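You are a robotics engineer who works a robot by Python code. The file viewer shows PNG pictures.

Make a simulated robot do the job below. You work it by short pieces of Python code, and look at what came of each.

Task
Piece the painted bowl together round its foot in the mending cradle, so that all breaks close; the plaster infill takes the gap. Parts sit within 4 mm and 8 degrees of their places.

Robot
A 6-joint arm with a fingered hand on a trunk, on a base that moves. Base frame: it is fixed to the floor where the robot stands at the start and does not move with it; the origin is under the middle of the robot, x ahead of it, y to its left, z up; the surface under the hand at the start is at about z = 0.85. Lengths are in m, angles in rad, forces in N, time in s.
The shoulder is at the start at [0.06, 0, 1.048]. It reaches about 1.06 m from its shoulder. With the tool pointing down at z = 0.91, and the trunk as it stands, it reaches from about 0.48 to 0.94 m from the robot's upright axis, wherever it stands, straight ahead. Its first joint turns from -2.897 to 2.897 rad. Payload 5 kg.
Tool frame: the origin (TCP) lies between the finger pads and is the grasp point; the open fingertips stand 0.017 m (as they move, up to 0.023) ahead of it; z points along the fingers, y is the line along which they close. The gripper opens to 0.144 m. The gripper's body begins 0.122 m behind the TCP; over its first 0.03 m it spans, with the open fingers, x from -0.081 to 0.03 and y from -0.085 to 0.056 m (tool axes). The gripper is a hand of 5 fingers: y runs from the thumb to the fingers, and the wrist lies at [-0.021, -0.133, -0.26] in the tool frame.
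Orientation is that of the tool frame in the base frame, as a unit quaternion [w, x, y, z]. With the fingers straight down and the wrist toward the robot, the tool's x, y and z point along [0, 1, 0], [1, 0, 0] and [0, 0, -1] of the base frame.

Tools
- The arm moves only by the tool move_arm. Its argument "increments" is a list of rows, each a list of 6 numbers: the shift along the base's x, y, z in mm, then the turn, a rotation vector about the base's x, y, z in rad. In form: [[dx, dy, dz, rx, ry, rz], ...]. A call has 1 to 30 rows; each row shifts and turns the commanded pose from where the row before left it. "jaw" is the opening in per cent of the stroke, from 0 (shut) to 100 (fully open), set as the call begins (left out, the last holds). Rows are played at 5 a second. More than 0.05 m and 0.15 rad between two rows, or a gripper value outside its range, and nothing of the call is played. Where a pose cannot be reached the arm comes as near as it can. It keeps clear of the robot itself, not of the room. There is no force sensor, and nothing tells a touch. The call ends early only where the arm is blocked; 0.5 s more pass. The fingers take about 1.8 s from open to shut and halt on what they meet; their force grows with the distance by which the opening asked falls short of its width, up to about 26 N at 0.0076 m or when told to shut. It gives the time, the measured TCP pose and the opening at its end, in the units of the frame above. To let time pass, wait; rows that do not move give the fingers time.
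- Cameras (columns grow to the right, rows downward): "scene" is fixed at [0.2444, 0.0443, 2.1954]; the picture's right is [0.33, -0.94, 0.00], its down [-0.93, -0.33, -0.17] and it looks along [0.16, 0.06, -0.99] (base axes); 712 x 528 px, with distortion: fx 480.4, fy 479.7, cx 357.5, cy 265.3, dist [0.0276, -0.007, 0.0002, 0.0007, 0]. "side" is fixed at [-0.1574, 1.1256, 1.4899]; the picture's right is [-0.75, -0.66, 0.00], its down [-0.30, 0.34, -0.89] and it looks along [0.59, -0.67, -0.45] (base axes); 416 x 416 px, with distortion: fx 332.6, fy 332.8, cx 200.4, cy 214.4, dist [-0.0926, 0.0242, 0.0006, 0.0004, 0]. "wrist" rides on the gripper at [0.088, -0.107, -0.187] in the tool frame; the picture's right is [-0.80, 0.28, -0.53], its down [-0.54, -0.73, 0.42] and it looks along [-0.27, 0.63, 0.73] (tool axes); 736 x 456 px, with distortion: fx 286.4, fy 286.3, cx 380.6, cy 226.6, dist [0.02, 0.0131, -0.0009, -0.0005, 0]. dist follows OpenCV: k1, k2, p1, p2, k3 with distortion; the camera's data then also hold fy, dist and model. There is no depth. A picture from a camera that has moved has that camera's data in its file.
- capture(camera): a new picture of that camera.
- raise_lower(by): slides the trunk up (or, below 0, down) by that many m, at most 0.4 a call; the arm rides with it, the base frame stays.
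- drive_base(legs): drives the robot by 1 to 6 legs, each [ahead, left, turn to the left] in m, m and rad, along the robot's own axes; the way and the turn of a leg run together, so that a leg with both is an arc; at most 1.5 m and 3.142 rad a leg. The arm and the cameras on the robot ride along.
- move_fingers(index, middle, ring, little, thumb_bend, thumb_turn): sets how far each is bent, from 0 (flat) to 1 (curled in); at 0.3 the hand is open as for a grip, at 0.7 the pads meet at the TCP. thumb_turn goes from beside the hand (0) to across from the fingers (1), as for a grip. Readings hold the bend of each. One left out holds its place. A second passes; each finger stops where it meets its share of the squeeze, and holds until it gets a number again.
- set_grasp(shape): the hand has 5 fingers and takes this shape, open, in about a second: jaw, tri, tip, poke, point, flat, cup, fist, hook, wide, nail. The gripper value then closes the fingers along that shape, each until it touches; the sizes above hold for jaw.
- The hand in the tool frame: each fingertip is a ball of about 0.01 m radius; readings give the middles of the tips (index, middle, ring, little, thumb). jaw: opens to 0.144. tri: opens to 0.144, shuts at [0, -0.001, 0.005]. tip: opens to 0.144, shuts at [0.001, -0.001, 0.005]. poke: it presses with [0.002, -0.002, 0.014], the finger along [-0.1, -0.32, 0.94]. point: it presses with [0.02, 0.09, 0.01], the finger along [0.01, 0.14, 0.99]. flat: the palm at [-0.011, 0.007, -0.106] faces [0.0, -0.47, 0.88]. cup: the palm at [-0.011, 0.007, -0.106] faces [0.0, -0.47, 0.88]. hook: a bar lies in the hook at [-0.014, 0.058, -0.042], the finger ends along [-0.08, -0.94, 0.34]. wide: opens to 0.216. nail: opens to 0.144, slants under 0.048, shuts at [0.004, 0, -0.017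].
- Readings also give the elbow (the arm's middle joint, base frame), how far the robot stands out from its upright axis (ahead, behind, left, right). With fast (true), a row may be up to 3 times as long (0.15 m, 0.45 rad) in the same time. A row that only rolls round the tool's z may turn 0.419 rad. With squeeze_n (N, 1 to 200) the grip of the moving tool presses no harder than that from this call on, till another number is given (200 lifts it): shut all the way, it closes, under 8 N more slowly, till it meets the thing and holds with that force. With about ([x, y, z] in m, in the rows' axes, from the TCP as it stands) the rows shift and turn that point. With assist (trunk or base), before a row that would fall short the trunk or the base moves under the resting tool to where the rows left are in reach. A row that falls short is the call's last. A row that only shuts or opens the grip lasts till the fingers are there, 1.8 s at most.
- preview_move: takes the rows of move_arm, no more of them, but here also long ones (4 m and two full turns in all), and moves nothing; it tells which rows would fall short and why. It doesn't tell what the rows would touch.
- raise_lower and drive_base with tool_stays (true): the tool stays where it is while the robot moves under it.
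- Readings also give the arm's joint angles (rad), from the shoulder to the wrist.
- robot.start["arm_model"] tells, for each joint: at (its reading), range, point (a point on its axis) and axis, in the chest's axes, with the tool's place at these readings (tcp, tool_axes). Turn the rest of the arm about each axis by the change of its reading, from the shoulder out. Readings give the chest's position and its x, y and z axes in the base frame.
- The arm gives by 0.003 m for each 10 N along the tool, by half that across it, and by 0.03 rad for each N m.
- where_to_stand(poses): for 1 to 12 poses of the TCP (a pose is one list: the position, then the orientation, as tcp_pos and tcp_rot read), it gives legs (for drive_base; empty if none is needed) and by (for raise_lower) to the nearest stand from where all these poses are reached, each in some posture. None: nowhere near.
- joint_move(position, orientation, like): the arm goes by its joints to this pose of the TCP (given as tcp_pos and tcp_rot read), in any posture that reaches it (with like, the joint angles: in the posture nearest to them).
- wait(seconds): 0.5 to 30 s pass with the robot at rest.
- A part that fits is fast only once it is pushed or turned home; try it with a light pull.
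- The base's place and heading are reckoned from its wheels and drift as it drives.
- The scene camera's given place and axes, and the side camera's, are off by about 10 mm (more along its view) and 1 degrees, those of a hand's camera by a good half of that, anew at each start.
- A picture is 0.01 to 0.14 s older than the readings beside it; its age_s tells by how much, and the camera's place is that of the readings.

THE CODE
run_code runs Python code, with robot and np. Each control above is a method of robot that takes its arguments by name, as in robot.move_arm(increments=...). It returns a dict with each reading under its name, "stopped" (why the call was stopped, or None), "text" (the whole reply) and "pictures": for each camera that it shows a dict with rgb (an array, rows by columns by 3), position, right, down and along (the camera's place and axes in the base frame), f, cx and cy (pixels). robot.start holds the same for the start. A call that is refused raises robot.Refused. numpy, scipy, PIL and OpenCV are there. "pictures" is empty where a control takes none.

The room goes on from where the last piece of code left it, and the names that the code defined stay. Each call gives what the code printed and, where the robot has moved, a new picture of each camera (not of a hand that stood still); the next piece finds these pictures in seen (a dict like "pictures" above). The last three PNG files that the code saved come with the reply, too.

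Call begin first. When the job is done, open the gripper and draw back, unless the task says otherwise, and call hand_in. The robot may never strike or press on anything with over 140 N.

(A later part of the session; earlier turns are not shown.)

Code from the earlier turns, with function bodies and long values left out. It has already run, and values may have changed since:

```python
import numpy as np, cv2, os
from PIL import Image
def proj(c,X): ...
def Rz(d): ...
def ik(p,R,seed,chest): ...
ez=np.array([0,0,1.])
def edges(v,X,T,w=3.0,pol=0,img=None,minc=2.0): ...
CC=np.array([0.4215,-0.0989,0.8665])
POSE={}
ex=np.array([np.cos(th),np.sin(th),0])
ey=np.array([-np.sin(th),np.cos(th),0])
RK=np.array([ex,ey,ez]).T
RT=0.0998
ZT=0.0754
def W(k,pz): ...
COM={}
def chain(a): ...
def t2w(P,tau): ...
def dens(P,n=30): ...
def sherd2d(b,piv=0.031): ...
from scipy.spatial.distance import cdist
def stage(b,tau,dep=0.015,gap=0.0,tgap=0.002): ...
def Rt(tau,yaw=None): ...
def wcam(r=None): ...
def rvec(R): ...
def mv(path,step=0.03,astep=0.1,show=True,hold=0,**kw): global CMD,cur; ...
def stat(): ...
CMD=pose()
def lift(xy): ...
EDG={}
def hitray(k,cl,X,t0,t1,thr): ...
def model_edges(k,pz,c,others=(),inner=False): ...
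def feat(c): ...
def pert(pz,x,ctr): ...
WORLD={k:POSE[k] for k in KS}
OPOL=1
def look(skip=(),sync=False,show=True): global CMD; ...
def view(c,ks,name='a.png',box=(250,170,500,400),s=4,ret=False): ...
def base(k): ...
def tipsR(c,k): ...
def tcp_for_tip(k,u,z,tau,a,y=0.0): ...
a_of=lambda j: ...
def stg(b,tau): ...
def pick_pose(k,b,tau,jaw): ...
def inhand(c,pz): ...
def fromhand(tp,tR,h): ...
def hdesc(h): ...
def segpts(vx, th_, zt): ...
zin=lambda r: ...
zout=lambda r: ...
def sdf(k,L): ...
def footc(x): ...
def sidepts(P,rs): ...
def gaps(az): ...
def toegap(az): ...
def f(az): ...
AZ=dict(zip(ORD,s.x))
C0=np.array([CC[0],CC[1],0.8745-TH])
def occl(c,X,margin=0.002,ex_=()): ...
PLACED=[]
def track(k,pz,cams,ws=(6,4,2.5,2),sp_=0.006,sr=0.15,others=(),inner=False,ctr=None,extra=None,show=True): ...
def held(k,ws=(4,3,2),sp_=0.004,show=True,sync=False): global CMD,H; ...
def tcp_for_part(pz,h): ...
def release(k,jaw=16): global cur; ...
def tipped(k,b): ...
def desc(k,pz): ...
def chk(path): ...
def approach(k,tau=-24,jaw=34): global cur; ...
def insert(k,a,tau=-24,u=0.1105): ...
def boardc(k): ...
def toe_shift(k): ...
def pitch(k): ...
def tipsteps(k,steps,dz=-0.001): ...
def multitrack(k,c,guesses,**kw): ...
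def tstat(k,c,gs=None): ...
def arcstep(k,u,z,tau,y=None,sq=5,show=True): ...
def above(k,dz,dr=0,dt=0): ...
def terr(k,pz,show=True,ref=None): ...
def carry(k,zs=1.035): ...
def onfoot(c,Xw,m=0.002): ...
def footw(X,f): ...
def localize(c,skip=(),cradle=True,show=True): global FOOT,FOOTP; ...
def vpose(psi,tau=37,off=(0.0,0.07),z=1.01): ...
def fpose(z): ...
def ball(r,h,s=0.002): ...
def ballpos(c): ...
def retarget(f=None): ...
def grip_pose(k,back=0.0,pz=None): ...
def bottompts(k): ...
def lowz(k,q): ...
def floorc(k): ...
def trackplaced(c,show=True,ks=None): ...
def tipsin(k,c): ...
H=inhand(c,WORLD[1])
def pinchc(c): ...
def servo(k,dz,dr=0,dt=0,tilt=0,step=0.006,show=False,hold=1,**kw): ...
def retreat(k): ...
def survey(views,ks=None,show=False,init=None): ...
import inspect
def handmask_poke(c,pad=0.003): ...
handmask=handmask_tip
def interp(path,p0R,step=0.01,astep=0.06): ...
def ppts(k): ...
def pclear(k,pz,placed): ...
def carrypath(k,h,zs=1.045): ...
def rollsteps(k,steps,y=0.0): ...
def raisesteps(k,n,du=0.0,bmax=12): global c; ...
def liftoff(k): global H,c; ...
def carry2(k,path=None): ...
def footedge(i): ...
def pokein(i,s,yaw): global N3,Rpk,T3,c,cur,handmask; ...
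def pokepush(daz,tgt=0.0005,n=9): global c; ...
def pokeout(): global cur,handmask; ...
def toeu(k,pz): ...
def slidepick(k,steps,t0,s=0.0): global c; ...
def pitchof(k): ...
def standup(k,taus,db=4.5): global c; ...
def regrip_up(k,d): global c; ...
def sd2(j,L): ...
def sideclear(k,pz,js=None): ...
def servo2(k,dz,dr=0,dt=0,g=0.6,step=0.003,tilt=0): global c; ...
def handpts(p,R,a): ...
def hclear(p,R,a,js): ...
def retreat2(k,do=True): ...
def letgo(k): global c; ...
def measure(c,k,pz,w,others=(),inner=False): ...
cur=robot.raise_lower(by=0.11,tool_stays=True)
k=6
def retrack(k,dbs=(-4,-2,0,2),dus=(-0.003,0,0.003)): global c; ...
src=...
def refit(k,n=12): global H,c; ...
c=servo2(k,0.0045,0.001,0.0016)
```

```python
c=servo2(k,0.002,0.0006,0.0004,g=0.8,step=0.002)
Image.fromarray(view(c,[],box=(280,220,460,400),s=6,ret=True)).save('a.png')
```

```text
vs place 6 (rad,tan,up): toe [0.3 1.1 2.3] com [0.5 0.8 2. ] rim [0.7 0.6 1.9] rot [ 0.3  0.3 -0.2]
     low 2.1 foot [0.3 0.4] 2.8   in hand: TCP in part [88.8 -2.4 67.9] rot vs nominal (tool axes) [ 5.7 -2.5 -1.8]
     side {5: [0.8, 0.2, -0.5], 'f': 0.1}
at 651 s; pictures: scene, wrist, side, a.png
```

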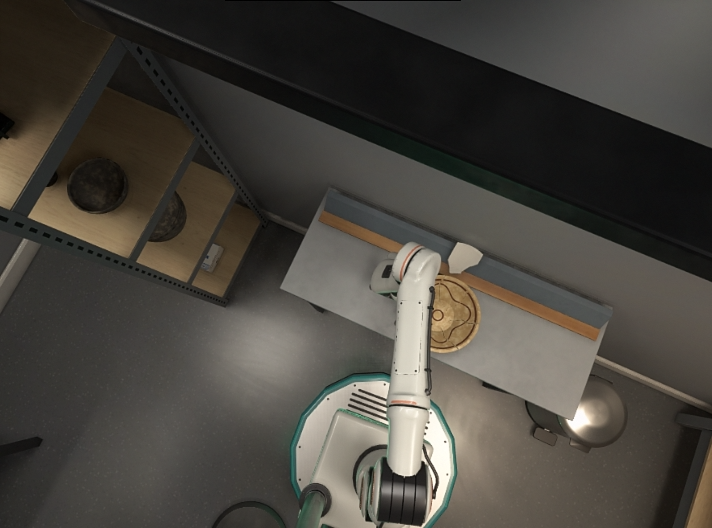

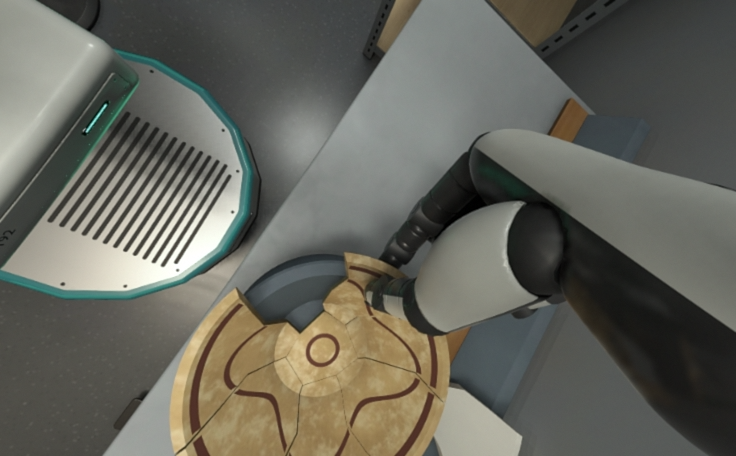

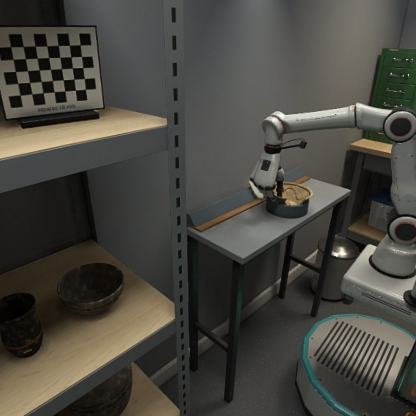

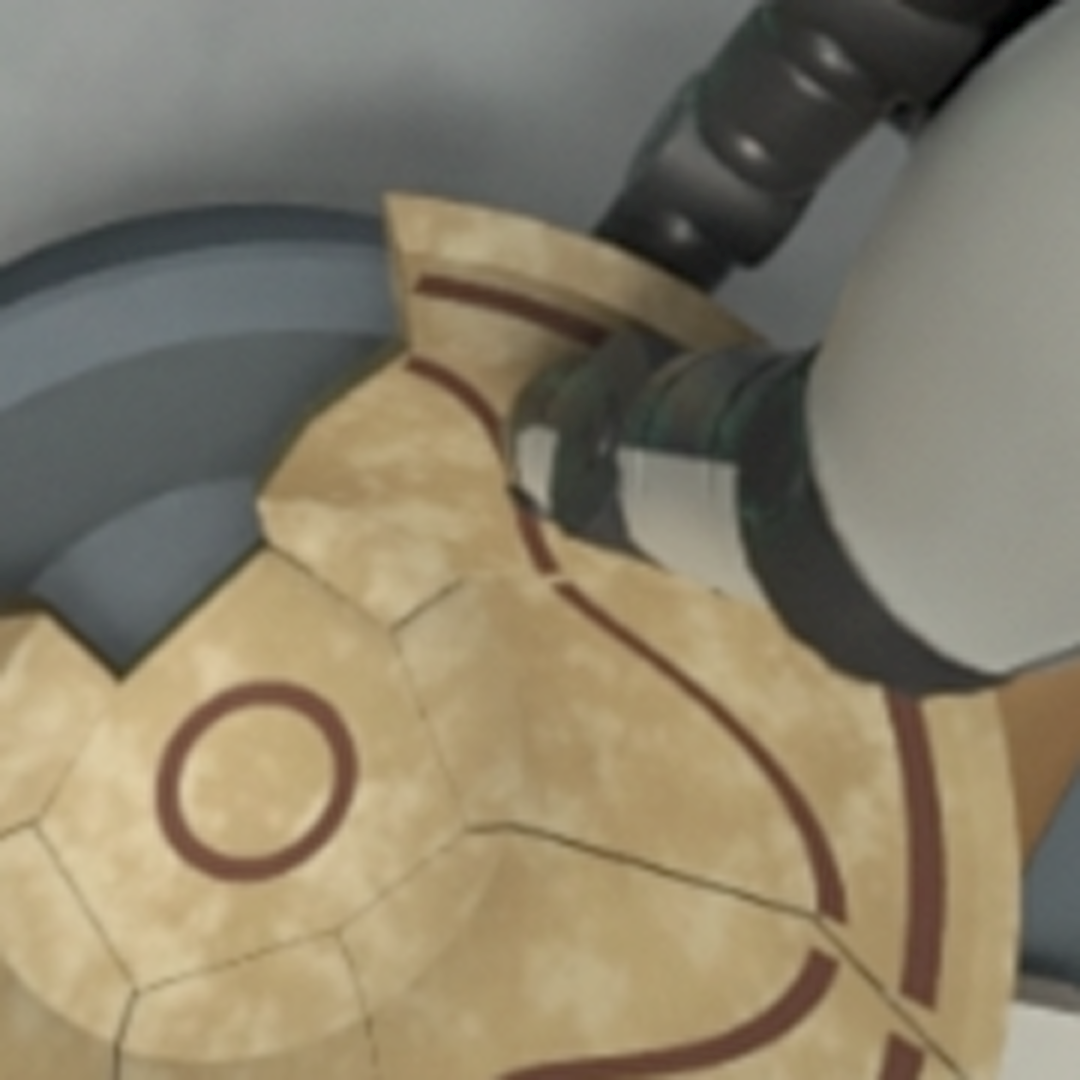

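```python
et=Rz(AZ[k])@[0,1,0]
mv([(CMD[0]-ez*0.0008-et*0.0009,CMD[1])],step=0.002,hold=1,show=False); c=held(k,sync=True,show=False); terr(k,WORLD[k]); hdesc(H); print(sideclear(k,WORLD[k]))
Image.fromarray(view(c,[],box=(280,220,460,400),s=6,ret=True)).save('a.png')
```

```text
vs place 6 (rad,tan,up): toe [-0.3  0.4  1.2] com [-0.1  0.4  1. ] rim [0.1 0.4 0.8] rot [-0.   0.4  0. ]
  in hand: TCP in part [88.8 -2.4 67.9] rot vs nominal (tool axes) [ 5.7 -2.8 -1.8]
{5: [-0.0, -0.7, -0.9], 'f': -0.3}
at 652 s; pictures: scene, wrist, side, a.png
```

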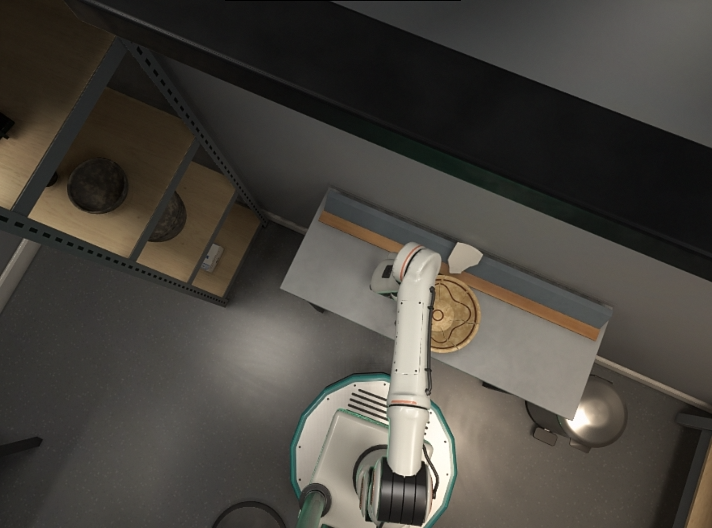

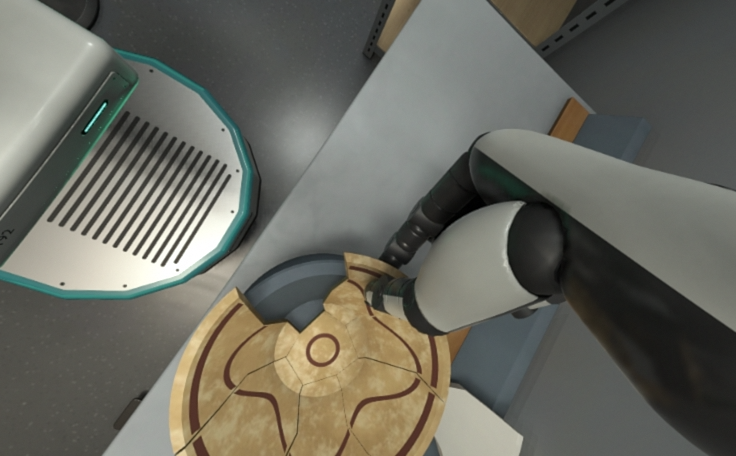

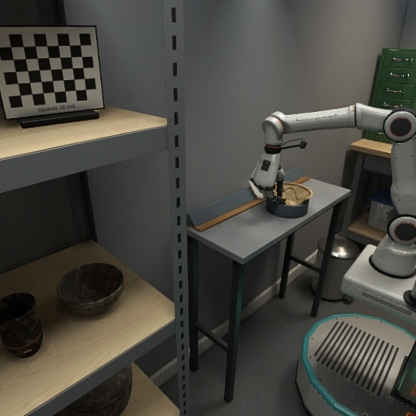

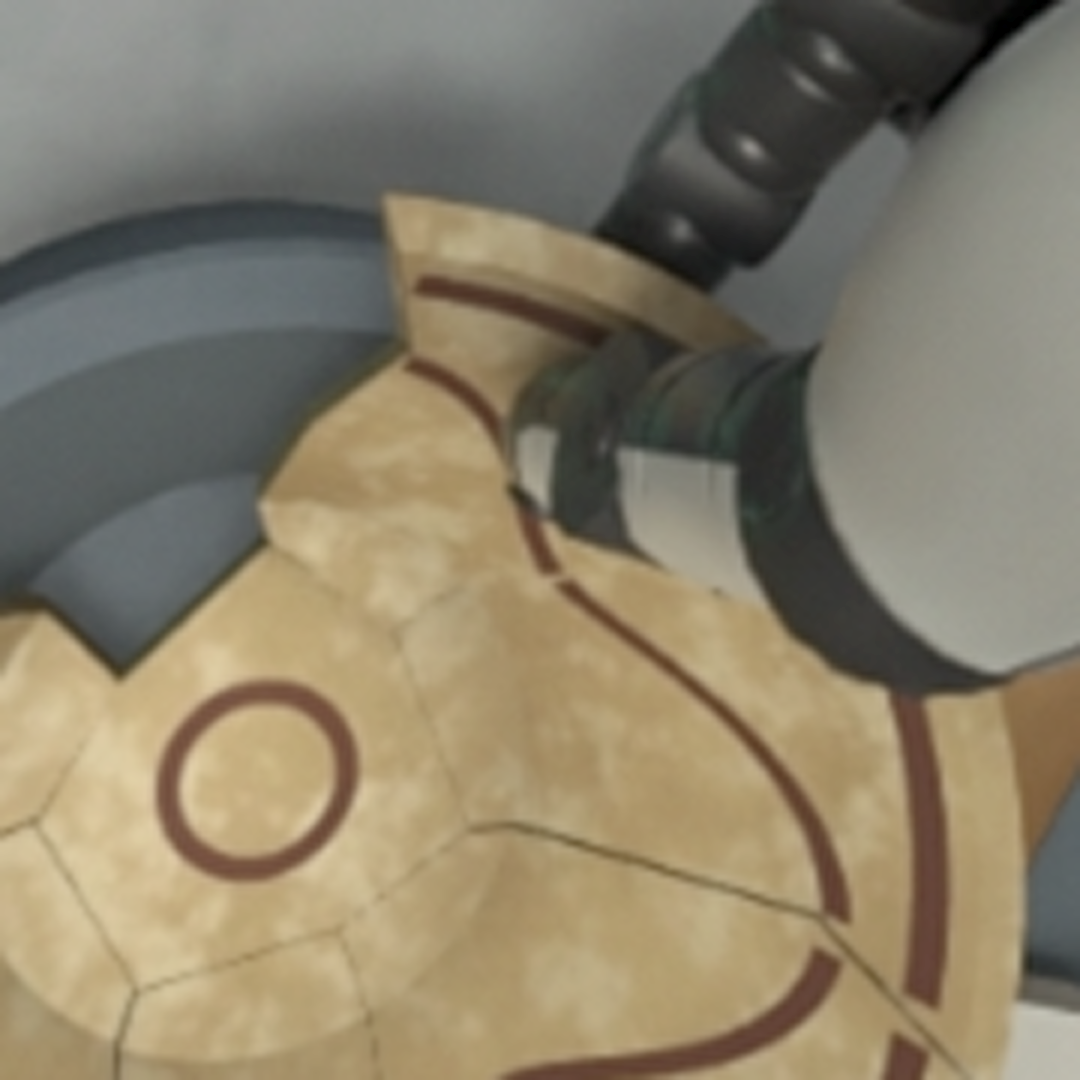

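```python
er=Rz(AZ[k])@[1,0,0]
mv([(CMD[0]-et*0.0009+er*0.0003,CMD[1])],step=0.002,hold=1,show=False); c=held(k,sync=True,show=False); terr(k,WORLD[k]); hdesc(H); print(sideclear(k,WORLD[k]))
Image.fromarray(view(c,[],box=(280,220,460,400),s=6,ret=True)).save('a.png')
```

```text
vs place 6 (rad,tan,up): toe [ 0.4 -0.6  2.5] com [ 0.7 -0.8  2.1] rim [ 1.  -1.1  1.8] rot [ 0.4  0.5 -0. ]
  in hand: TCP in part [88.7 -2.6 67.8] rot vs nominal (tool axes) [ 5.8 -2.4 -1.9]
{5: [-0.4, -1.3, -1.6], 'f': 0.6}
at 653 s; pictures: scene, wrist, side, a.png
```

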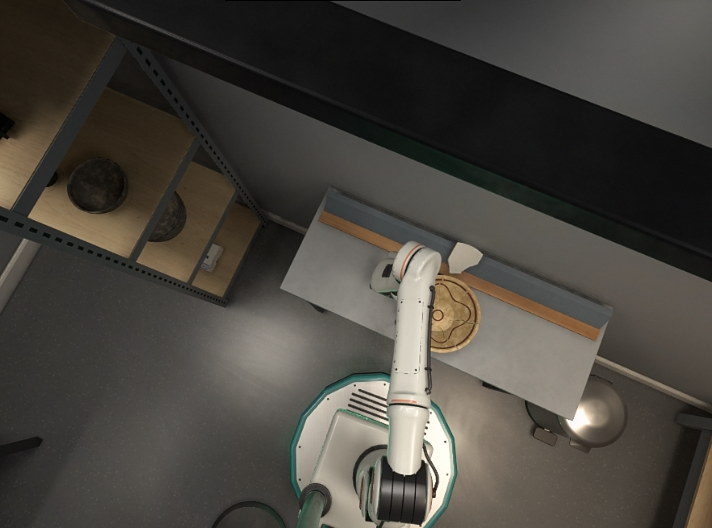

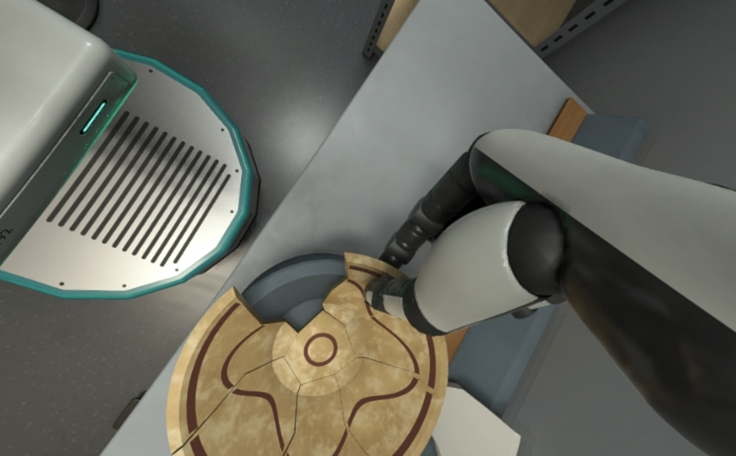

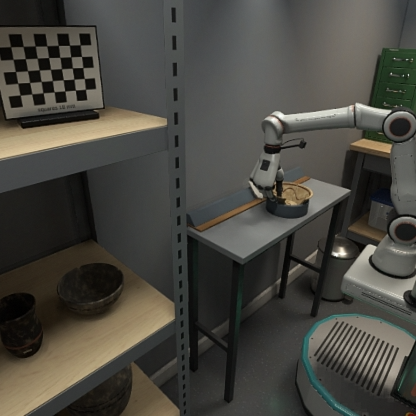

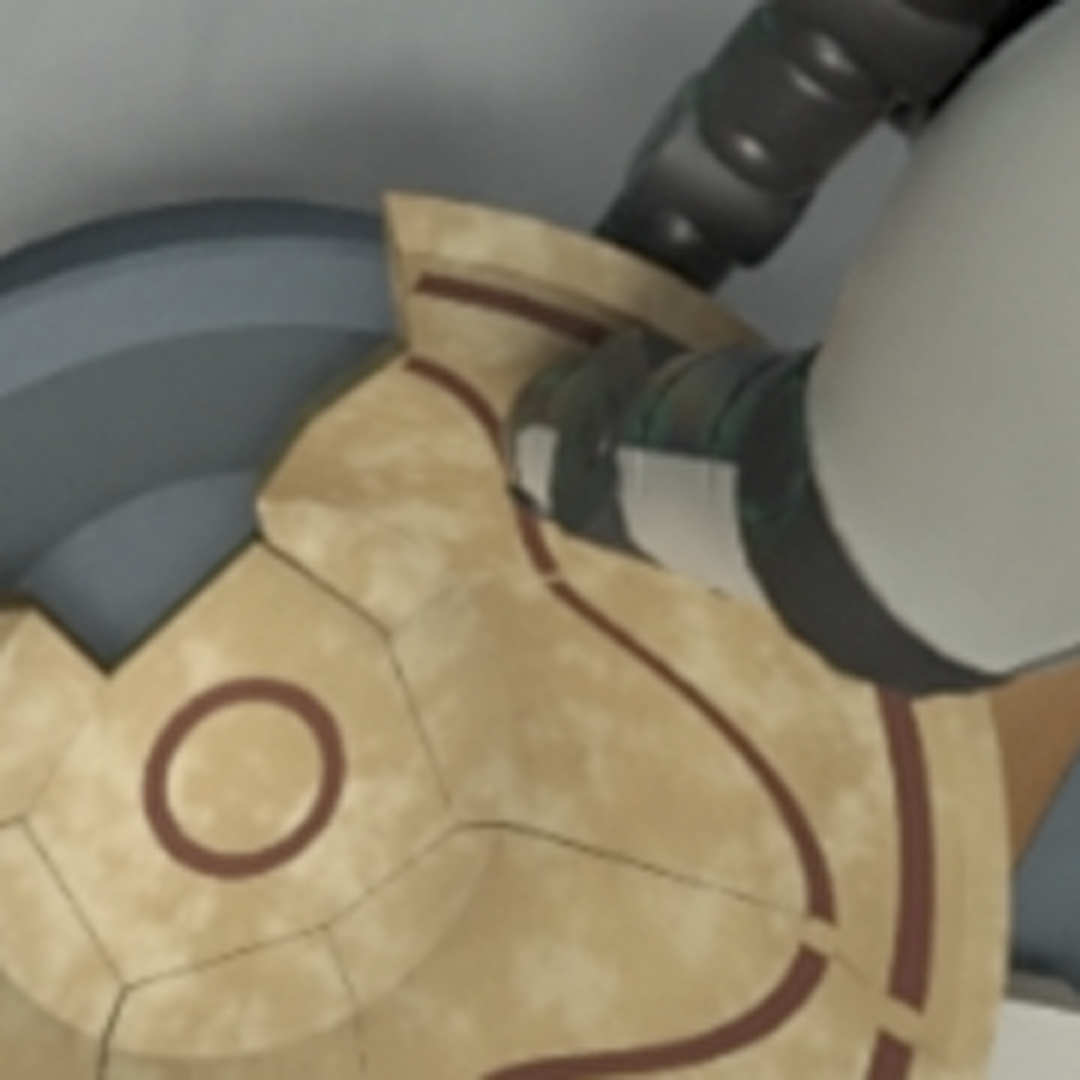

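```python
mv([(CMD[0]-ez*0.001-er*0.0003+et*0.0003,CMD[1])],step=0.002,hold=1,show=False); c=held(k,sync=True,show=False); terr(k,WORLD[k]); hdesc(H)
USEPL=False
letgo(k)
cams=survey([vpose(75,20,(0.03,0.07)),vpose(30,20,(0.03,0.07)),vpose(-20,20,(0.03,0.08))],init=[k])
c=cams[-1]
view(c,[],box=(180,100,430,340))
for j in PLACED: print(j,sideclear(j,WORLD[j],[i for i in PLACED if i!=j]))
for dr,dt in [(0,0),(0,-0.0005),(0,-0.001),(0.001,-0.001)]: print(4,dr,dt,sideclear(4,above(4,0,dr,dt)))
```

```text
vs place 6 (rad,tan,up): toe [-0.2 -1.   1.7] com [ 0.1 -0.9  1.3] rim [ 0.5 -0.8  1. ] rot [0.  0.6 0.2]
  in hand: TCP in part [88.7 -2.7 67.8] rot vs nominal (tool axes) [ 5.9 -2.8 -1.9]
  vs place 6 (rad,tan,up): toe [ 1.1 -0.7  1.9] com [ 0.8 -1.1  2.3] rim [ 0.4 -1.5  2.6] rot [ 0.3 -0.6 -0.4]
foot [0.2 0.3]
foot [0.2 0.2] 0.0109
[(np.float64(10.0), np.float64(169.1)), (np.float64(9.6), np.float64(169.1)), (np.float64(6.8), np.float64(169.2)), (np.float64(4.0), np.float64(169.2)), (np.float64(3.6), np.float64(169.2)), (np.float64(3.2), np.float64(169.1)), (np.float64(6.6), np.float64(169.1)), (np.float64(12.9), np.float64(168.9)), (np.float64(19.2), np.float64(168.8)), (20.0, np.float64(168.6)), (20.0, np.float64(168.4))]
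foot [0.2 0.2] 2.1
  vs place 7 (rad,tan,up): toe [-0.8  0.1  0.3] com [-0.3  0.3 -0.3] rim [ 0.3  0.4 -0.9] rot [0.2 1.  0.6]
  vs place 1 (rad,tan,up): toe [-1.1 -1.   0.3] com [-0.3 -0.3 -0.8] rim [ 0.5  0.3 -1.5] rot [-0.5  1.4  0.6]
  vs place 3 (rad,tan,up): toe [-0.8  0.4 -0.1] com [-0.3  1.  -0.9] rim [ 0.3  1.5 -1.4] rot [0.  1.  0.8]
  vs place 2 (rad,tan,up): toe [-0.7  0.3 -0.1] com [-0.3  0.5 -0.6] rim [ 0.1  0.6 -1. ] rot [0.6 0.7 0.8]
  vs place 5 (rad,tan,up): toe [-0.7  0.3  1.2] com [-0.8  0.7  1.3] rim [-1.   1.2  1.4] rot [-0.5 -0.3  0.2]
  vs place 6 (rad,tan,up): toe [-1.3 -0.7  1.2] com [-0.9 -0.3  0.8] rim [-0.3  0.3  0.3] rot [-1.   0.9 -0.1]
7 {1: [0.3, 0.1, 0.6], 3: [0.2, 0.4, 0.9], 'f': -0.3}
1 {7: [0.4, 0.1, 0.5], 'f': -0.5}
3 {7: [0.1, 0.3, 1.0], 2: [-0.3, -0.7, -0.6], 'f': -0.0}
2 {3: [-0.4, -0.7, -0.6], 5: [-0.4, -0.4, -0.6], 'f': -0.0}
5 {2: [-0.3, -0.3, -0.6], 6: [-1.5, -1.6, -1.3], 'f': -0.2}
6 {5: [-1.5, -1.7, -1.4], 'f': -0.9}
4 0 0 {1: [-0.6, -0.4, 0.4], 6: [-0.0, 0.8, -0.0], 'f': 0.1}
4 0 -0.0005 {1: [-0.2, -0.0, 0.9], 6: [-0.6, 0.5, -0.6], 'f': -0.1}
4 0 -0.001 {1: [0.5, 0.4, 1.4], 6: [-1.1, 0.1, -1.1], 'f': -0.3}
4 0.001 -0.001 {1: [0.9, 0.9, 1.4], 6: [-1.0, 0.7, -1.1], 'f': 0.6}
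at 668 s; pictures: scene, wrist, side, a.png
```

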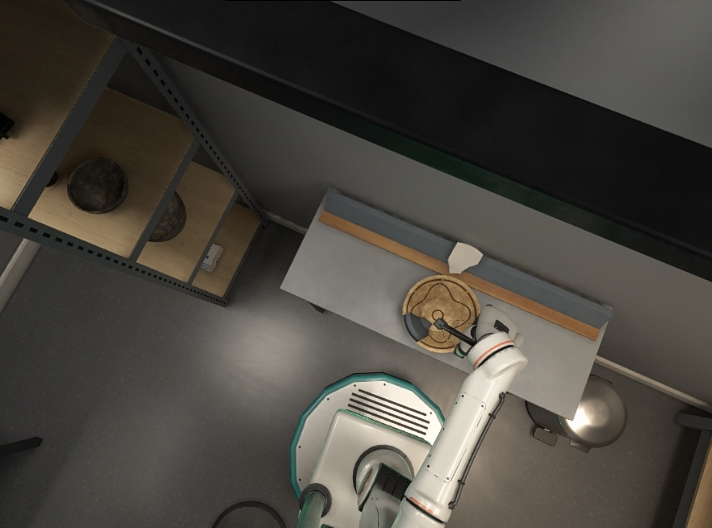

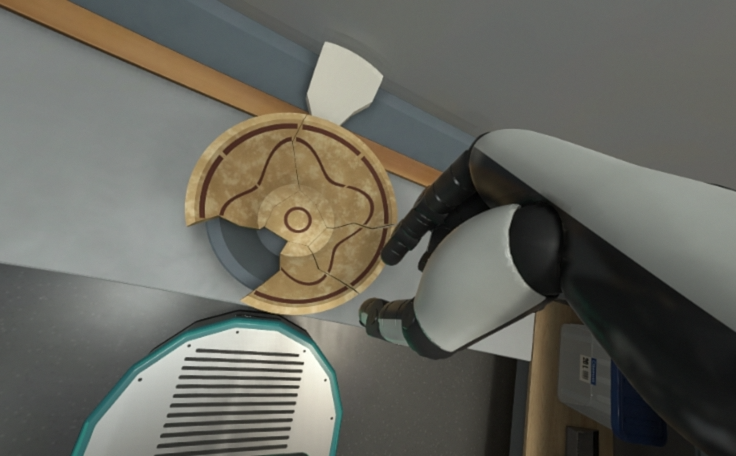

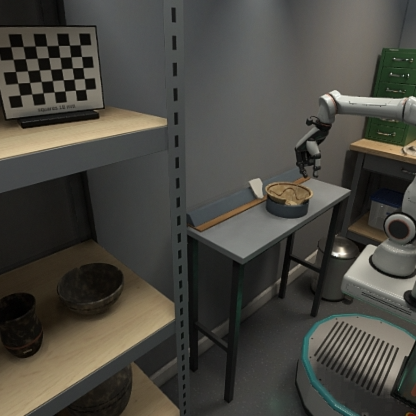

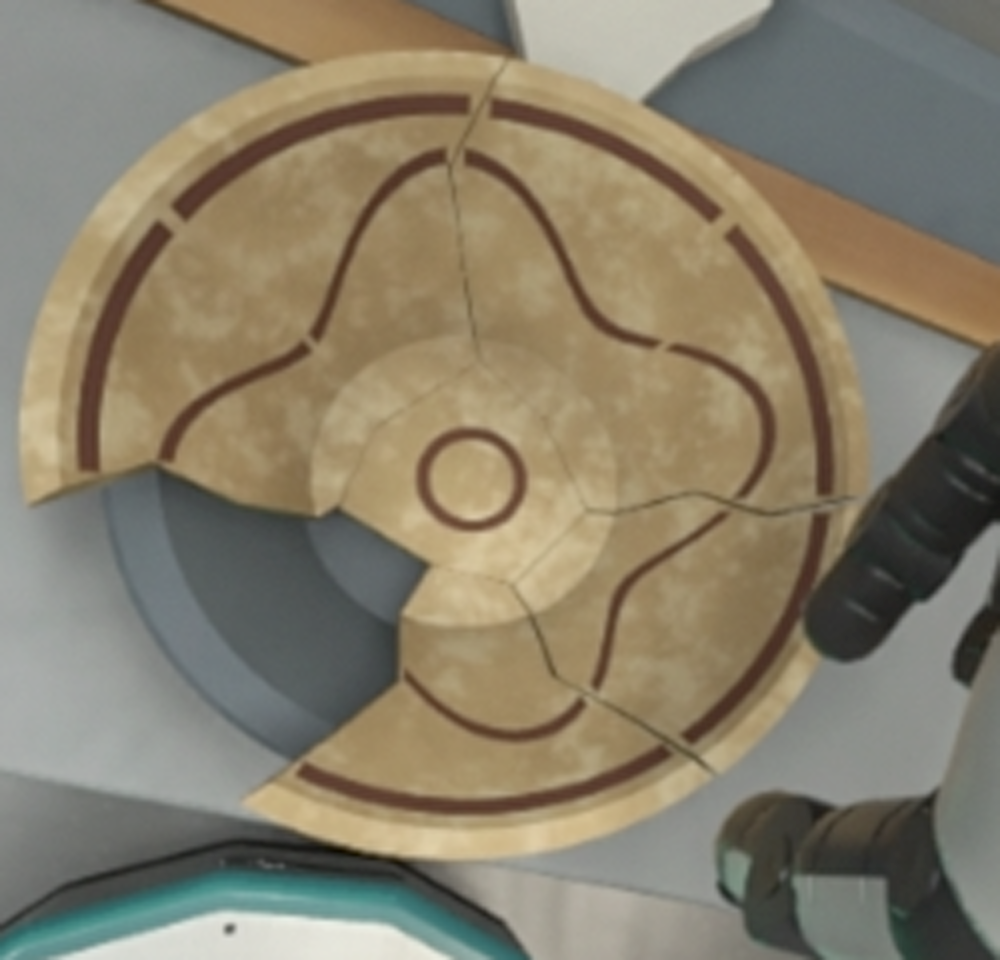

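```python
k=4; desc(4,POSE[4])
def clr(u,z,tau,a,y=0.0):
    p,R=tcp_for_tip(4,u,z,tau,a,y); X,rr=handpts(p,R,a); n=len(X)//2; rr=rr.copy(); rr[n:]=dens(np.array([.01,.012,.017,.025])[:,None],8)[:,0]
    Q=(X-base(4))@RK; wall=0.131-(Q[:n,0]+rr[:n]).max()
    ring=np.array([[r*np.cos(t),r*np.sin(t),ZT] for r in (0.09,0.1) for t in np.radians(np.arange(-60,60,1))])+C0
    bowl=(cdist(X,ring).min(1)-rr).min()
    pl=(sdf(4,(X[n:]-POSE[4][0])@POSE[4][1])-rr[n:]).min()
    return np.round(np.array([wall,bowl,pl])*1000,1)
for tau in (-16,-18,-20,-22):
    for j in (22,25,28):
        print(tau,j,[clr(0.1115,z,tau,a_of(j)).tolist() for z in (0.075,0.066,0.061)])
chest=np.array(cur['chest position']); print(chest)
for dz in (-0.11,-0.15,-0.19):
    q=cur['joint angles']; Q=[]
    for p,R in interp([(base(k)+RK@[0,0,0.17],Rt(-5)),tcp_for_tip(k,0.085,0.15,-19,0.028),tcp_for_tip(k,0.11,0.066,-19,0.028),tcp_for_tip(k,0.09,0.07,-5,0.02),tcp_for_tip(k,0.066,0.083,5,0.0135),(base(k)+RK@[0.055,0,0.19],Rt(5))],CMD,0.03,0.12):
        q,e=ik(p,R,q,chest+[0,0,dz]); Q.append(np.r_[q,e])
    Q=np.array(Q); print('   dz',dz,'q5',Q[:,5].min().round(2),Q[:,5].max().round(2),'q4',Q[:,4].min().round(2),Q[:,4].max().round(2),'err',Q[:,7].max().round(4),'maxstep',np.abs(np.diff(Q[:,:7],axis=0)).max().round(2))
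```

```text
part yaw,pitch,roll [0.3 0.6 0. ] toe [29.9  0.   2.7] rim [100.8   0.5  74.3]
-16 22 [[1.9, 22.2, 8.5], [1.9, 17.1, 3.0], [1.9, 14.1, -0.1]]
-16 25 [[2.7, 18.2, 11.1], [2.7, 13.3, 5.5], [2.7, 10.4, 2.5]]
-16 28 [[3.4, 14.2, 13.6], [3.4, 9.4, 8.1], [3.4, 6.8, 5.0]]
-18 22 [[4.1, 19.6, 7.0], [4.1, 14.2, 1.5], [4.1, 11.3, -1.6]]
-18 25 [[4.4, 15.9, 9.5], [4.4, 10.6, 3.9], [4.4, 7.7, 0.9]]
-18 28 [[4.5, 11.9, 11.9], [4.5, 7.0, 6.3], [4.5, 4.0, 3.3]]
-20 22 [[5.3, 17.1, 5.5], [5.3, 11.5, -0.0], [5.3, 8.2, -3.1]]
-20 25 [[5.4, 13.3, 7.8], [5.4, 7.8, 2.3], [5.4, 4.8, -0.8]]
-20 28 [[5.5, 9.5, 10.1], [5.5, 4.1, 4.6], [5.5, 1.4, 1.5]]
-22 22 [[6.2, 14.4, 4.0], [6.2, 8.5, -1.6], [6.2, 5.3, -4.6]]
-22 25 [[6.3, 10.8, 6.1], [6.3, 5.1, 0.6], [6.3, 1.7, -2.5]]
-22 28 [[6.4, 6.9, 8.3], [6.4, 1.4, 2.8], [6.4, -1.8, -0.3]]
[-0.1005 -0.1104  0.9372]
   dz -0.11 q5 0.41 1.68 q4 -0.56 -0.23 err 0.0 maxstep 0.17
   dz -0.15 q5 0.52 1.82 q4 -0.62 -0.24 err 0.0 maxstep 0.18
   dz -0.19 q5 0.63 2.0 q4 -0.69 -0.25 err 0.0 maxstep 0.25
at 668 s; pictures: none, as the robot has not moved
```

```python
k=4
pth=[(base(k)+RK@[-0.04,0,0.20],Rt(12)),(base(k)+RK@[0.01,0,0.18],Rt(-5))]
if chk(pth):
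    mv(pth,show=False,squeeze_n=10,jaw=25,hold=1)
    cur=robot.raise_lower(by=-0.11,tool_stays=True); print(cur['stopped'],cur['trunk travel left (down, up)'])
    USEPL=True
    c=look(sync=True); a=c['tips'][0,1]; print(c['tips'][[0,4]])
    WORLD[4]=track(4,POSE[4],[c],ws=(3,2),sp_=0.001); desc(4,WORLD[4])
    pth=[tcp_for_tip(k,0.085,0.15,-18,a),tcp_for_tip(k,0.106,0.106,-18,a)]
    if chk(pth+[tcp_for_tip(k,0.1115,0.066,-18,a)]):
        mv(pth,hold=2,show=False); c=look(sync=True); a=c['tips'][0,1]; print(tipsR(c,k).tolist(),a,cur['joint angles'])
        WORLD[4]=track(4,POSE[4],[c],ws=(3,2),sp_=0.001); desc(4,WORLD[4])
        view(c,[(k,WORLD[k])])
```

```text
None [-0.237, 0.353]
  loc n 782 med 0.11 corr [-0.8 -0.3 -0.7] | tcp-cmd [0.7 0.7 1. ] [ 0.12 -0.25  0.22] foot [ 0.4 -0.1] 2.0
[[ 0.      0.0274  0.0058]
 [-0.0002 -0.029   0.004 ]]
  track 4 n 102 med px 0.05 moved [ 4.2 -2.4 -3.8] [-4.5 -3.7 -3.1] sd [0.83 0.41 1.22] [0.7  0.99 0.93]
  part yaw,pitch,roll [-2.7 -3.5 -4.2] toe [36.9 -2.9 -3.7] rim [102.7  -0.6  72.6]
  loc n 227 med 0.28 corr [ 1.2 -0.3 -2.6] | tcp-cmd [ 1.8 -0.5 -0.3] [-0.43  0.08  0.04] foot [ 0.4 -0.1] 2.0
[[107.8, -0.9, 105.8], [53.5, -1.2, 90.1]] 0.0274 [0.017, -0.061, 0.0, 1.768, -0.265, 0.559, -0.002]
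  track 4 n 69 med px 0.13 moved [-0.7 -0.2  0.1] [ 2.1 -0.1  2.2] sd [0.62 0.33 0.63] [0.8  1.11 0.88]
  part yaw,pitch,roll [2.5 0.6 2.1] toe [29.1 -0.4  2.8] rim [100.1   0.2  74.4]
at 675 s; pictures: scene, wrist, side, a.png
```

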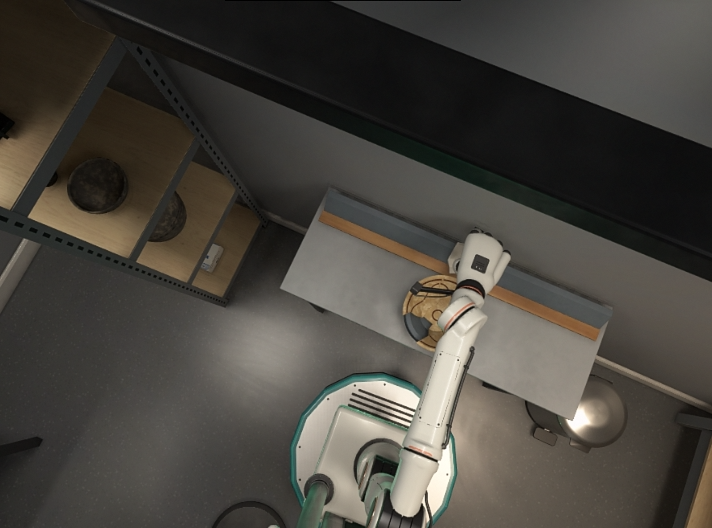

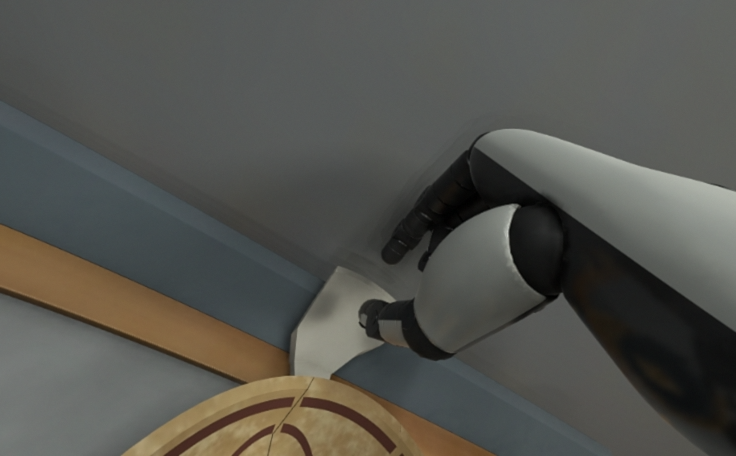

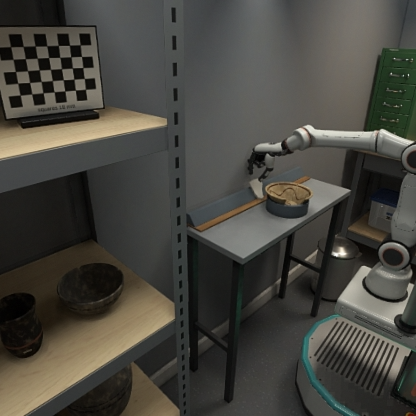

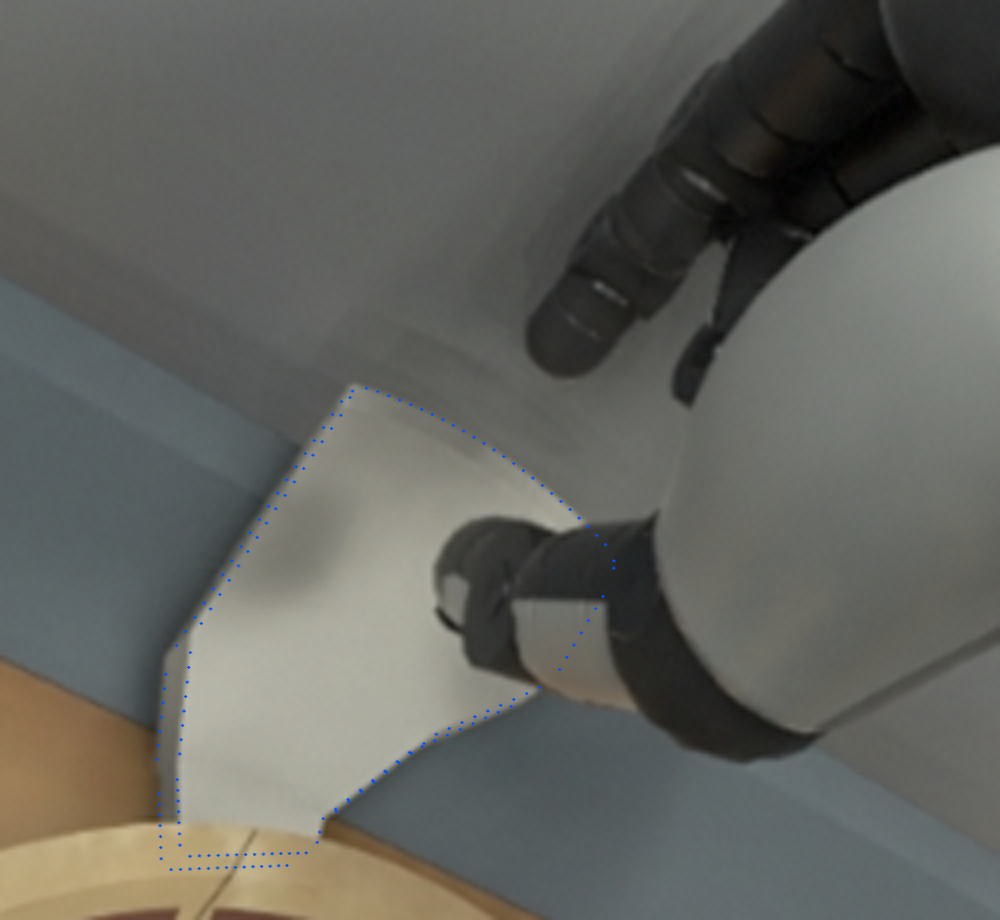

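```python
print(OPOL,[ (X.shape) for X,T in EDG[4]])
X,T=EDG[4][0]; print('winding',np.cross(X[:,:2]-COM[4][:2],T[:,:2]).sum()); print((X[::6]*1000).round(1).tolist())
```

```text
1 [(100, 3), (101, 3)]
winding 2.7299345911561743
[[92.2, 32.7, 75.4], [77.3, 33.8, 63.8], [64.4, 34.4, 48.9], [50.0, 33.1, 31.8], [41.9, 23.7, 16.4], [29.9, 16.6, 10.7], [27.1, 6.6, 10.7], [31.5, -4.9, 10.7], [39.5, -14.7, 10.7], [51.5, -22.1, 26.7], [59.8, -30.8, 41.4], [68.5, -41.0, 57.9], [80.6, -41.4, 72.0], [94.9, -30.8, 75.4], [98.9, -13.7, 75.4], [99.7, 3.9, 75.4], [97.5, 21.3, 75.4]]
at 675 s; pictures: none, as the robot has not moved
```

```python
measure1=measure
X4,T4=EDG[4][0]
def vis4(c,pz,others):
    cl=(c['position']-pz[0])@pz[1]; ok=~hitray(4,cl,X4,-0.09,-0.003,-0.0002); Xw=X4@pz[1].T+pz[0]
    for j,pj in others:
        if j!=4: ok&=~hitray(j,(c['position']-pj[0])@pj[1],(Xw-pj[0])@pj[1],-0.16,-0.004,0.0012)
    return ok
def measure(c,k,pz,w,others=(),inner=False):
    if k!=4: return measure1(c,k,pz,w,others,inner)
    if 'B' not in c: c['B']=c['rgb'][...,2].astype(np.float32)
    near=np.linalg.norm(pz[0][:2]-CC[:2])<0.06
    oth=list(others) if near else [(j,WORLD[j]) for j in (2,5,3)]
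    ok=vis4(c,pz,oth); X,T=X4[ok],T4[ok]
    p,n,ok=edges(c,X@pz[1].T+pz[0],T@pz[1].T,w,1,img=c['B'],minc=8)
    return [(X[ok],p[ok],n[ok],0.9)] if ok.any() else []
def view4(c,pz,box=(270,220,460,400),s=6,name='a.png'):
    im=view(c,[],box=box,s=s,ret=True); ok=vis4(c,pz,[])
    for a in (proj(c,X4[ok]@pz[1].T+pz[0])-box[:2]+0.5)*s-0.5: cv2.circle(im,(int(a[0]*16),int(a[1]*16)),20,(255,0,0),-1,cv2.LINE_AA,4)
    Image.fromarray(im).save(name)
WORLD[4]=track(4,POSE[4],[c],ws=(3,2),sp_=0.001); desc(4,WORLD[4])
WORLD[4]=track(4,POSE[4],[c],ws=(3,2),sp_=0.004,extra=boardc(4)); desc(4,WORLD[4])
view4(c,POSE[4])
```

```text
track 4 n 63 med px 0.11 moved [ 0.5 -0.6 -1. ] [-0.9 -0.9 -0.5] sd [0.48 0.31 0.52] [0.65 1.05 0.76]
  part yaw,pitch,roll [-0.2 -0.4 -0.9] toe [31.1 -0.8  1. ] rim [100.7   0.2  73.8]
  track 4 n 62 med px 0.13 moved [ 0.3 -0.2 -0.7] [-0.   1.   0.2] sd [0.47 0.29 0.48] [0.56 0.92 0.72]
  part yaw,pitch,roll [ 0.5  1.6 -0.1] toe [29.5 -0.4  2.6] rim [101.6   0.5  73. ]
at 675 s; pictures: a.png
```

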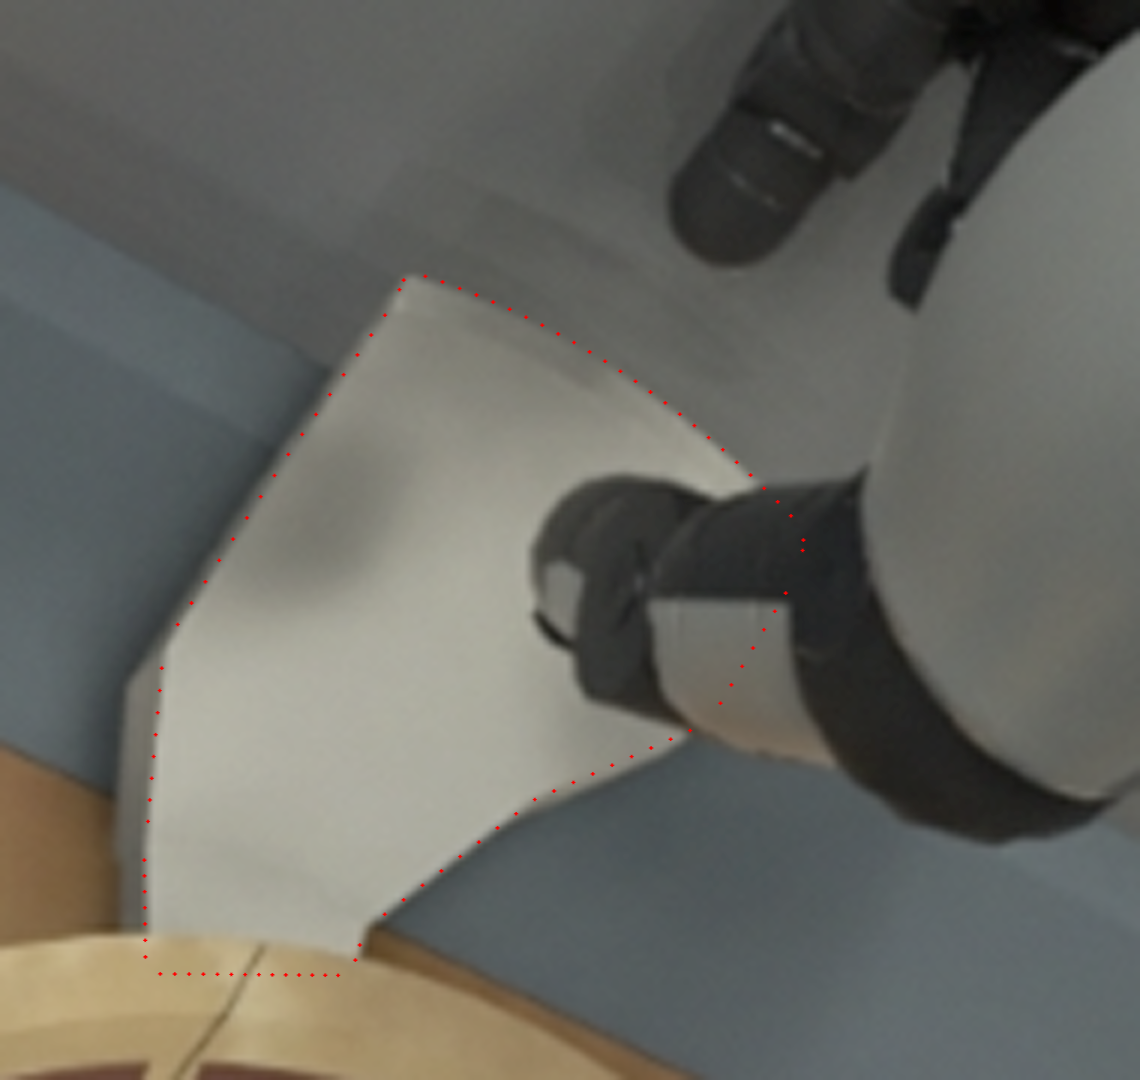

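```python
USEPL=False; WORLD[4]=POSE[4]
def selfloc(c):
    # camera shift that best fits the untouched plaster
    q=track(4,POSE[4],[c],ws=(3,2),sp_=0.002,sr=0.002,show=False); d=(q[0]+q[1]@COM[4])-(POSE[4][0]+POSE[4][1]@COM[4]); return (d@RK*1000).round(1)
c=look(sync=True); print(tipsR(c,k).tolist(),selfloc(c))
mv([tcp_for_tip(k,0.1118,0.090,-18,a)],step=0.006,hold=1,show=False); c=look(sync=True); print(tipsR(c,k).tolist(),selfloc(c))
mv([tcp_for_tip(k,0.1118,0.078,-18,a)],step=0.005,hold=1,show=False); c=look(sync=True); print(tipsR(c,k).tolist(),selfloc(c))
view4(c,POSE[4],box=(260,220,500,440),s=5)
```

```text
[[106.5, -0.8, 108.4], [52.3, -0.9, 92.8]] [-0.7 -0.1  1.6]
[[113.3, -1.5, 88.4], [59.1, -2.0, 72.7]] [ 0.6 -0.8 -0. ]
[[111.7, -0.4, 77.9], [57.5, -0.3, 62.3]] [ 0.6 -0.8  0.4]
at 677 s; pictures: scene, wrist, side, a.png
```

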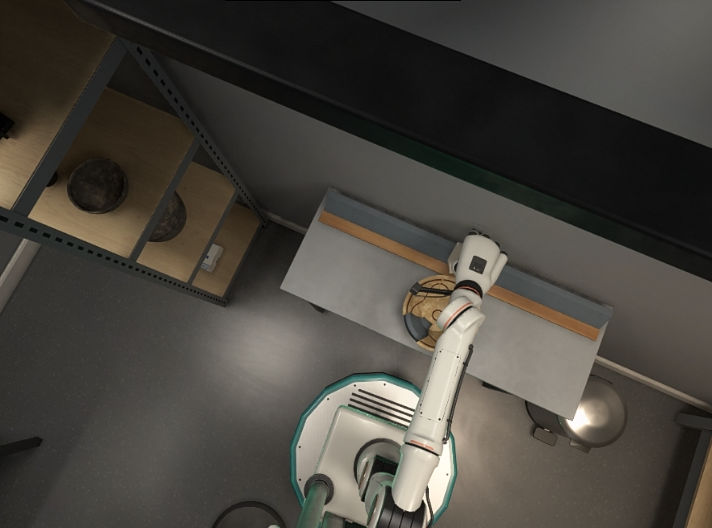

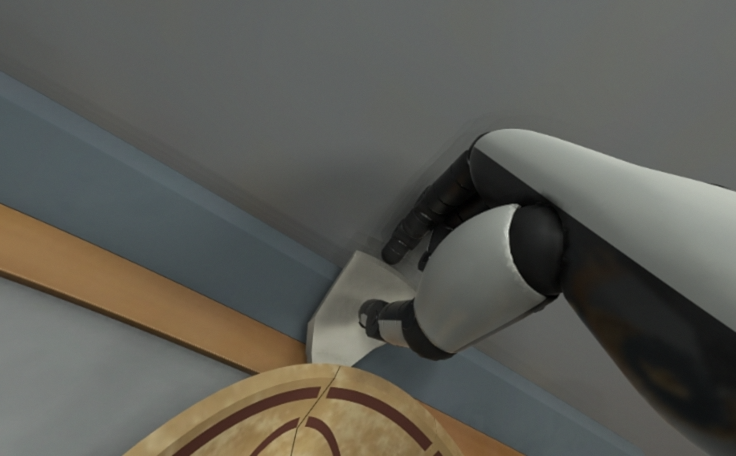

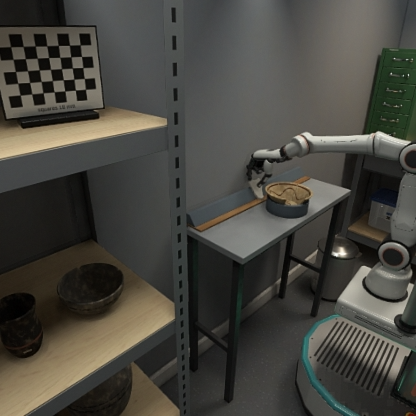

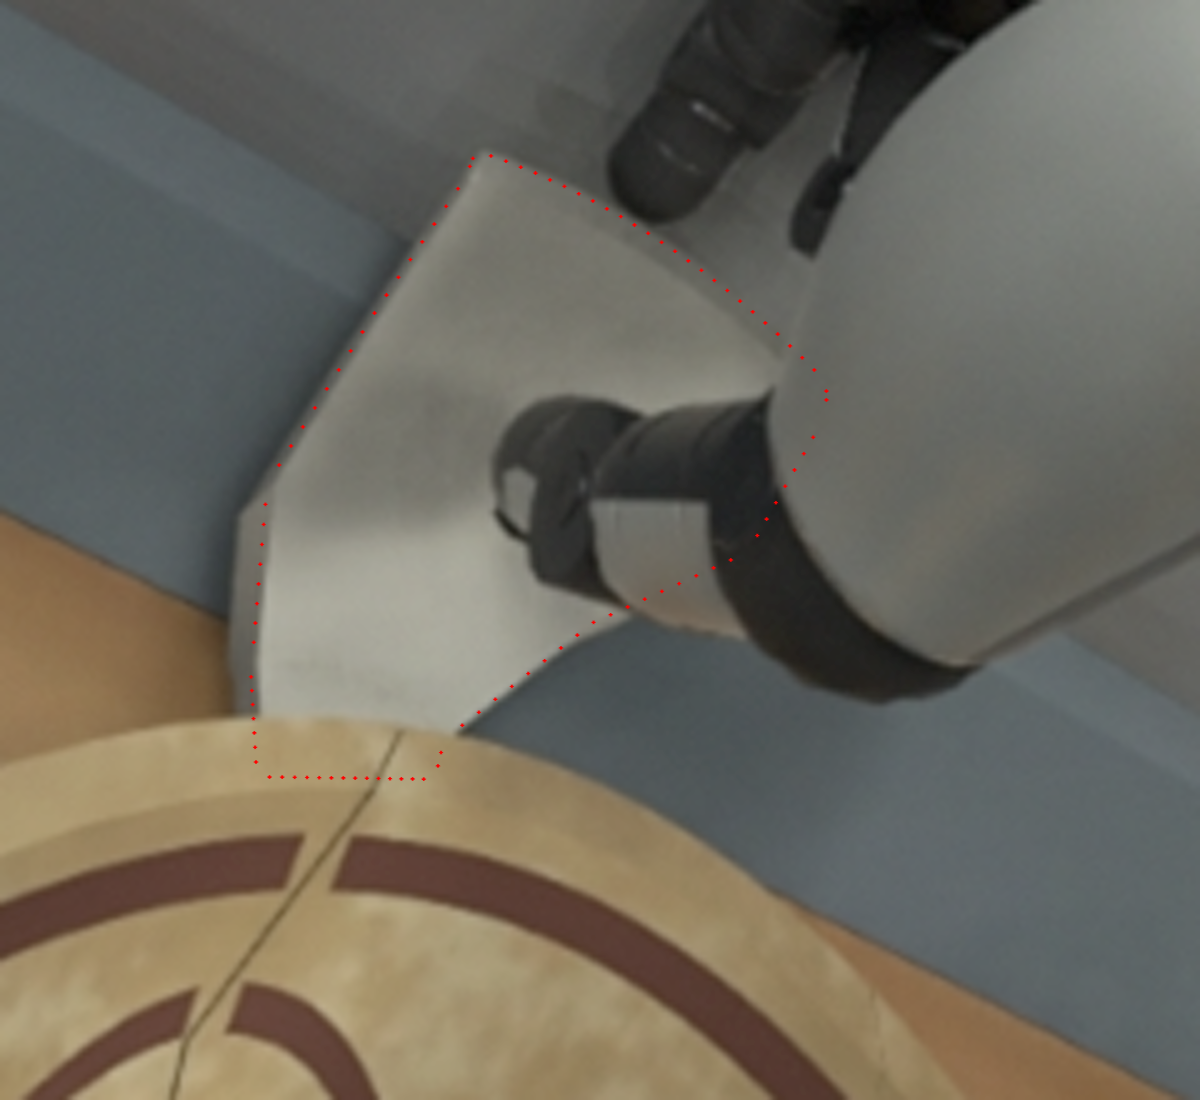

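```python
mv([tcp_for_tip(k,0.1115,0.072,-18,a),tcp_for_tip(k,0.1105,0.066,-18,a)],step=0.004,hold=1,show=False); c=look(sync=True); print(tipsR(c,k).tolist(),selfloc(c))
WORLD[4]=track(4,POSE[4],[c],ws=(3,2),sp_=0.002,sr=0.03,extra=boardc(4)); desc(4,WORLD[4])
t0=toeu(k,WORLD[k])
def step4(u,z,tau,j,y=0.0,ru=None):
    global c
    print('clr',clr(u,z,tau,a_of(j),y)[:2])
    mv([tcp_for_tip(k,u,z,tau,a_of(j)-0.001,y)],step=0.003,astep=0.035,show=False,hold=2,jaw=j)
    c=look(skip=(k,),show=False); rim=np.array([RT,0,ZT]); du=tipsR(c,k)[0,0]/1000-0.008-((WORLD[k][0]+WORLD[k][1]@rim-base(k))@RK)[0]
    WORLD[k]=multitrack(k,c,[pert(WORLD[k],np.r_[(du+d_)*ex,-ey*np.radians(db)],rim) for db in (-2,0,3) for d_ in (-0.002,0.002)],ws=(6,4,3,2),extra=boardc(k),sp_=0.01,sr=0.06)
    print(tau,tipsR(c,k).tolist(),cur['gripper_width'],'slide %.1f'%((toeu(k,WORLD[k])-t0)*1000),end=' '); desc(k,WORLD[k]); tipsin(k,c)
step4(0.1055,0.0655,-15,22,-0.0005)
view4(c,WORLD[4],box=(260,220,500,440),s=5)
```

```text
[[109.6, -0.8, 66.7], [55.4, -1.3, 50.8]] [-0.2 -1.4  0.3]
  track 4 n 29 med px 0.06 moved [-0.6 -1.1  0.6] [0.1 0.1 0.6] sd [0.61 0.37 0.59] [0.64 1.19 0.77]
  part yaw,pitch,roll [0.8 0.7 0.1] toe [29.3 -1.5  3.3] rim [100.3  -0.4  74.8]
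clr [ 6.8 13. ]
  best inliers 35
-15 [[107.1, -0.8, 65.0], [54.0, -0.6, 53.3]] 0.03 slide -4.8   part yaw,pitch,roll [0.6 3.8 0.6] toe [24.5 -0.7  3.7] rim [99.2 -0.6 71.3]
  tips in part [[108.1, -0.4, 69.6], [55.8, 0.2, 54.4]] sdf [ 9.1 17. ] mid depth -0.85
at 679 s; pictures: scene, wrist, side, a.png
```

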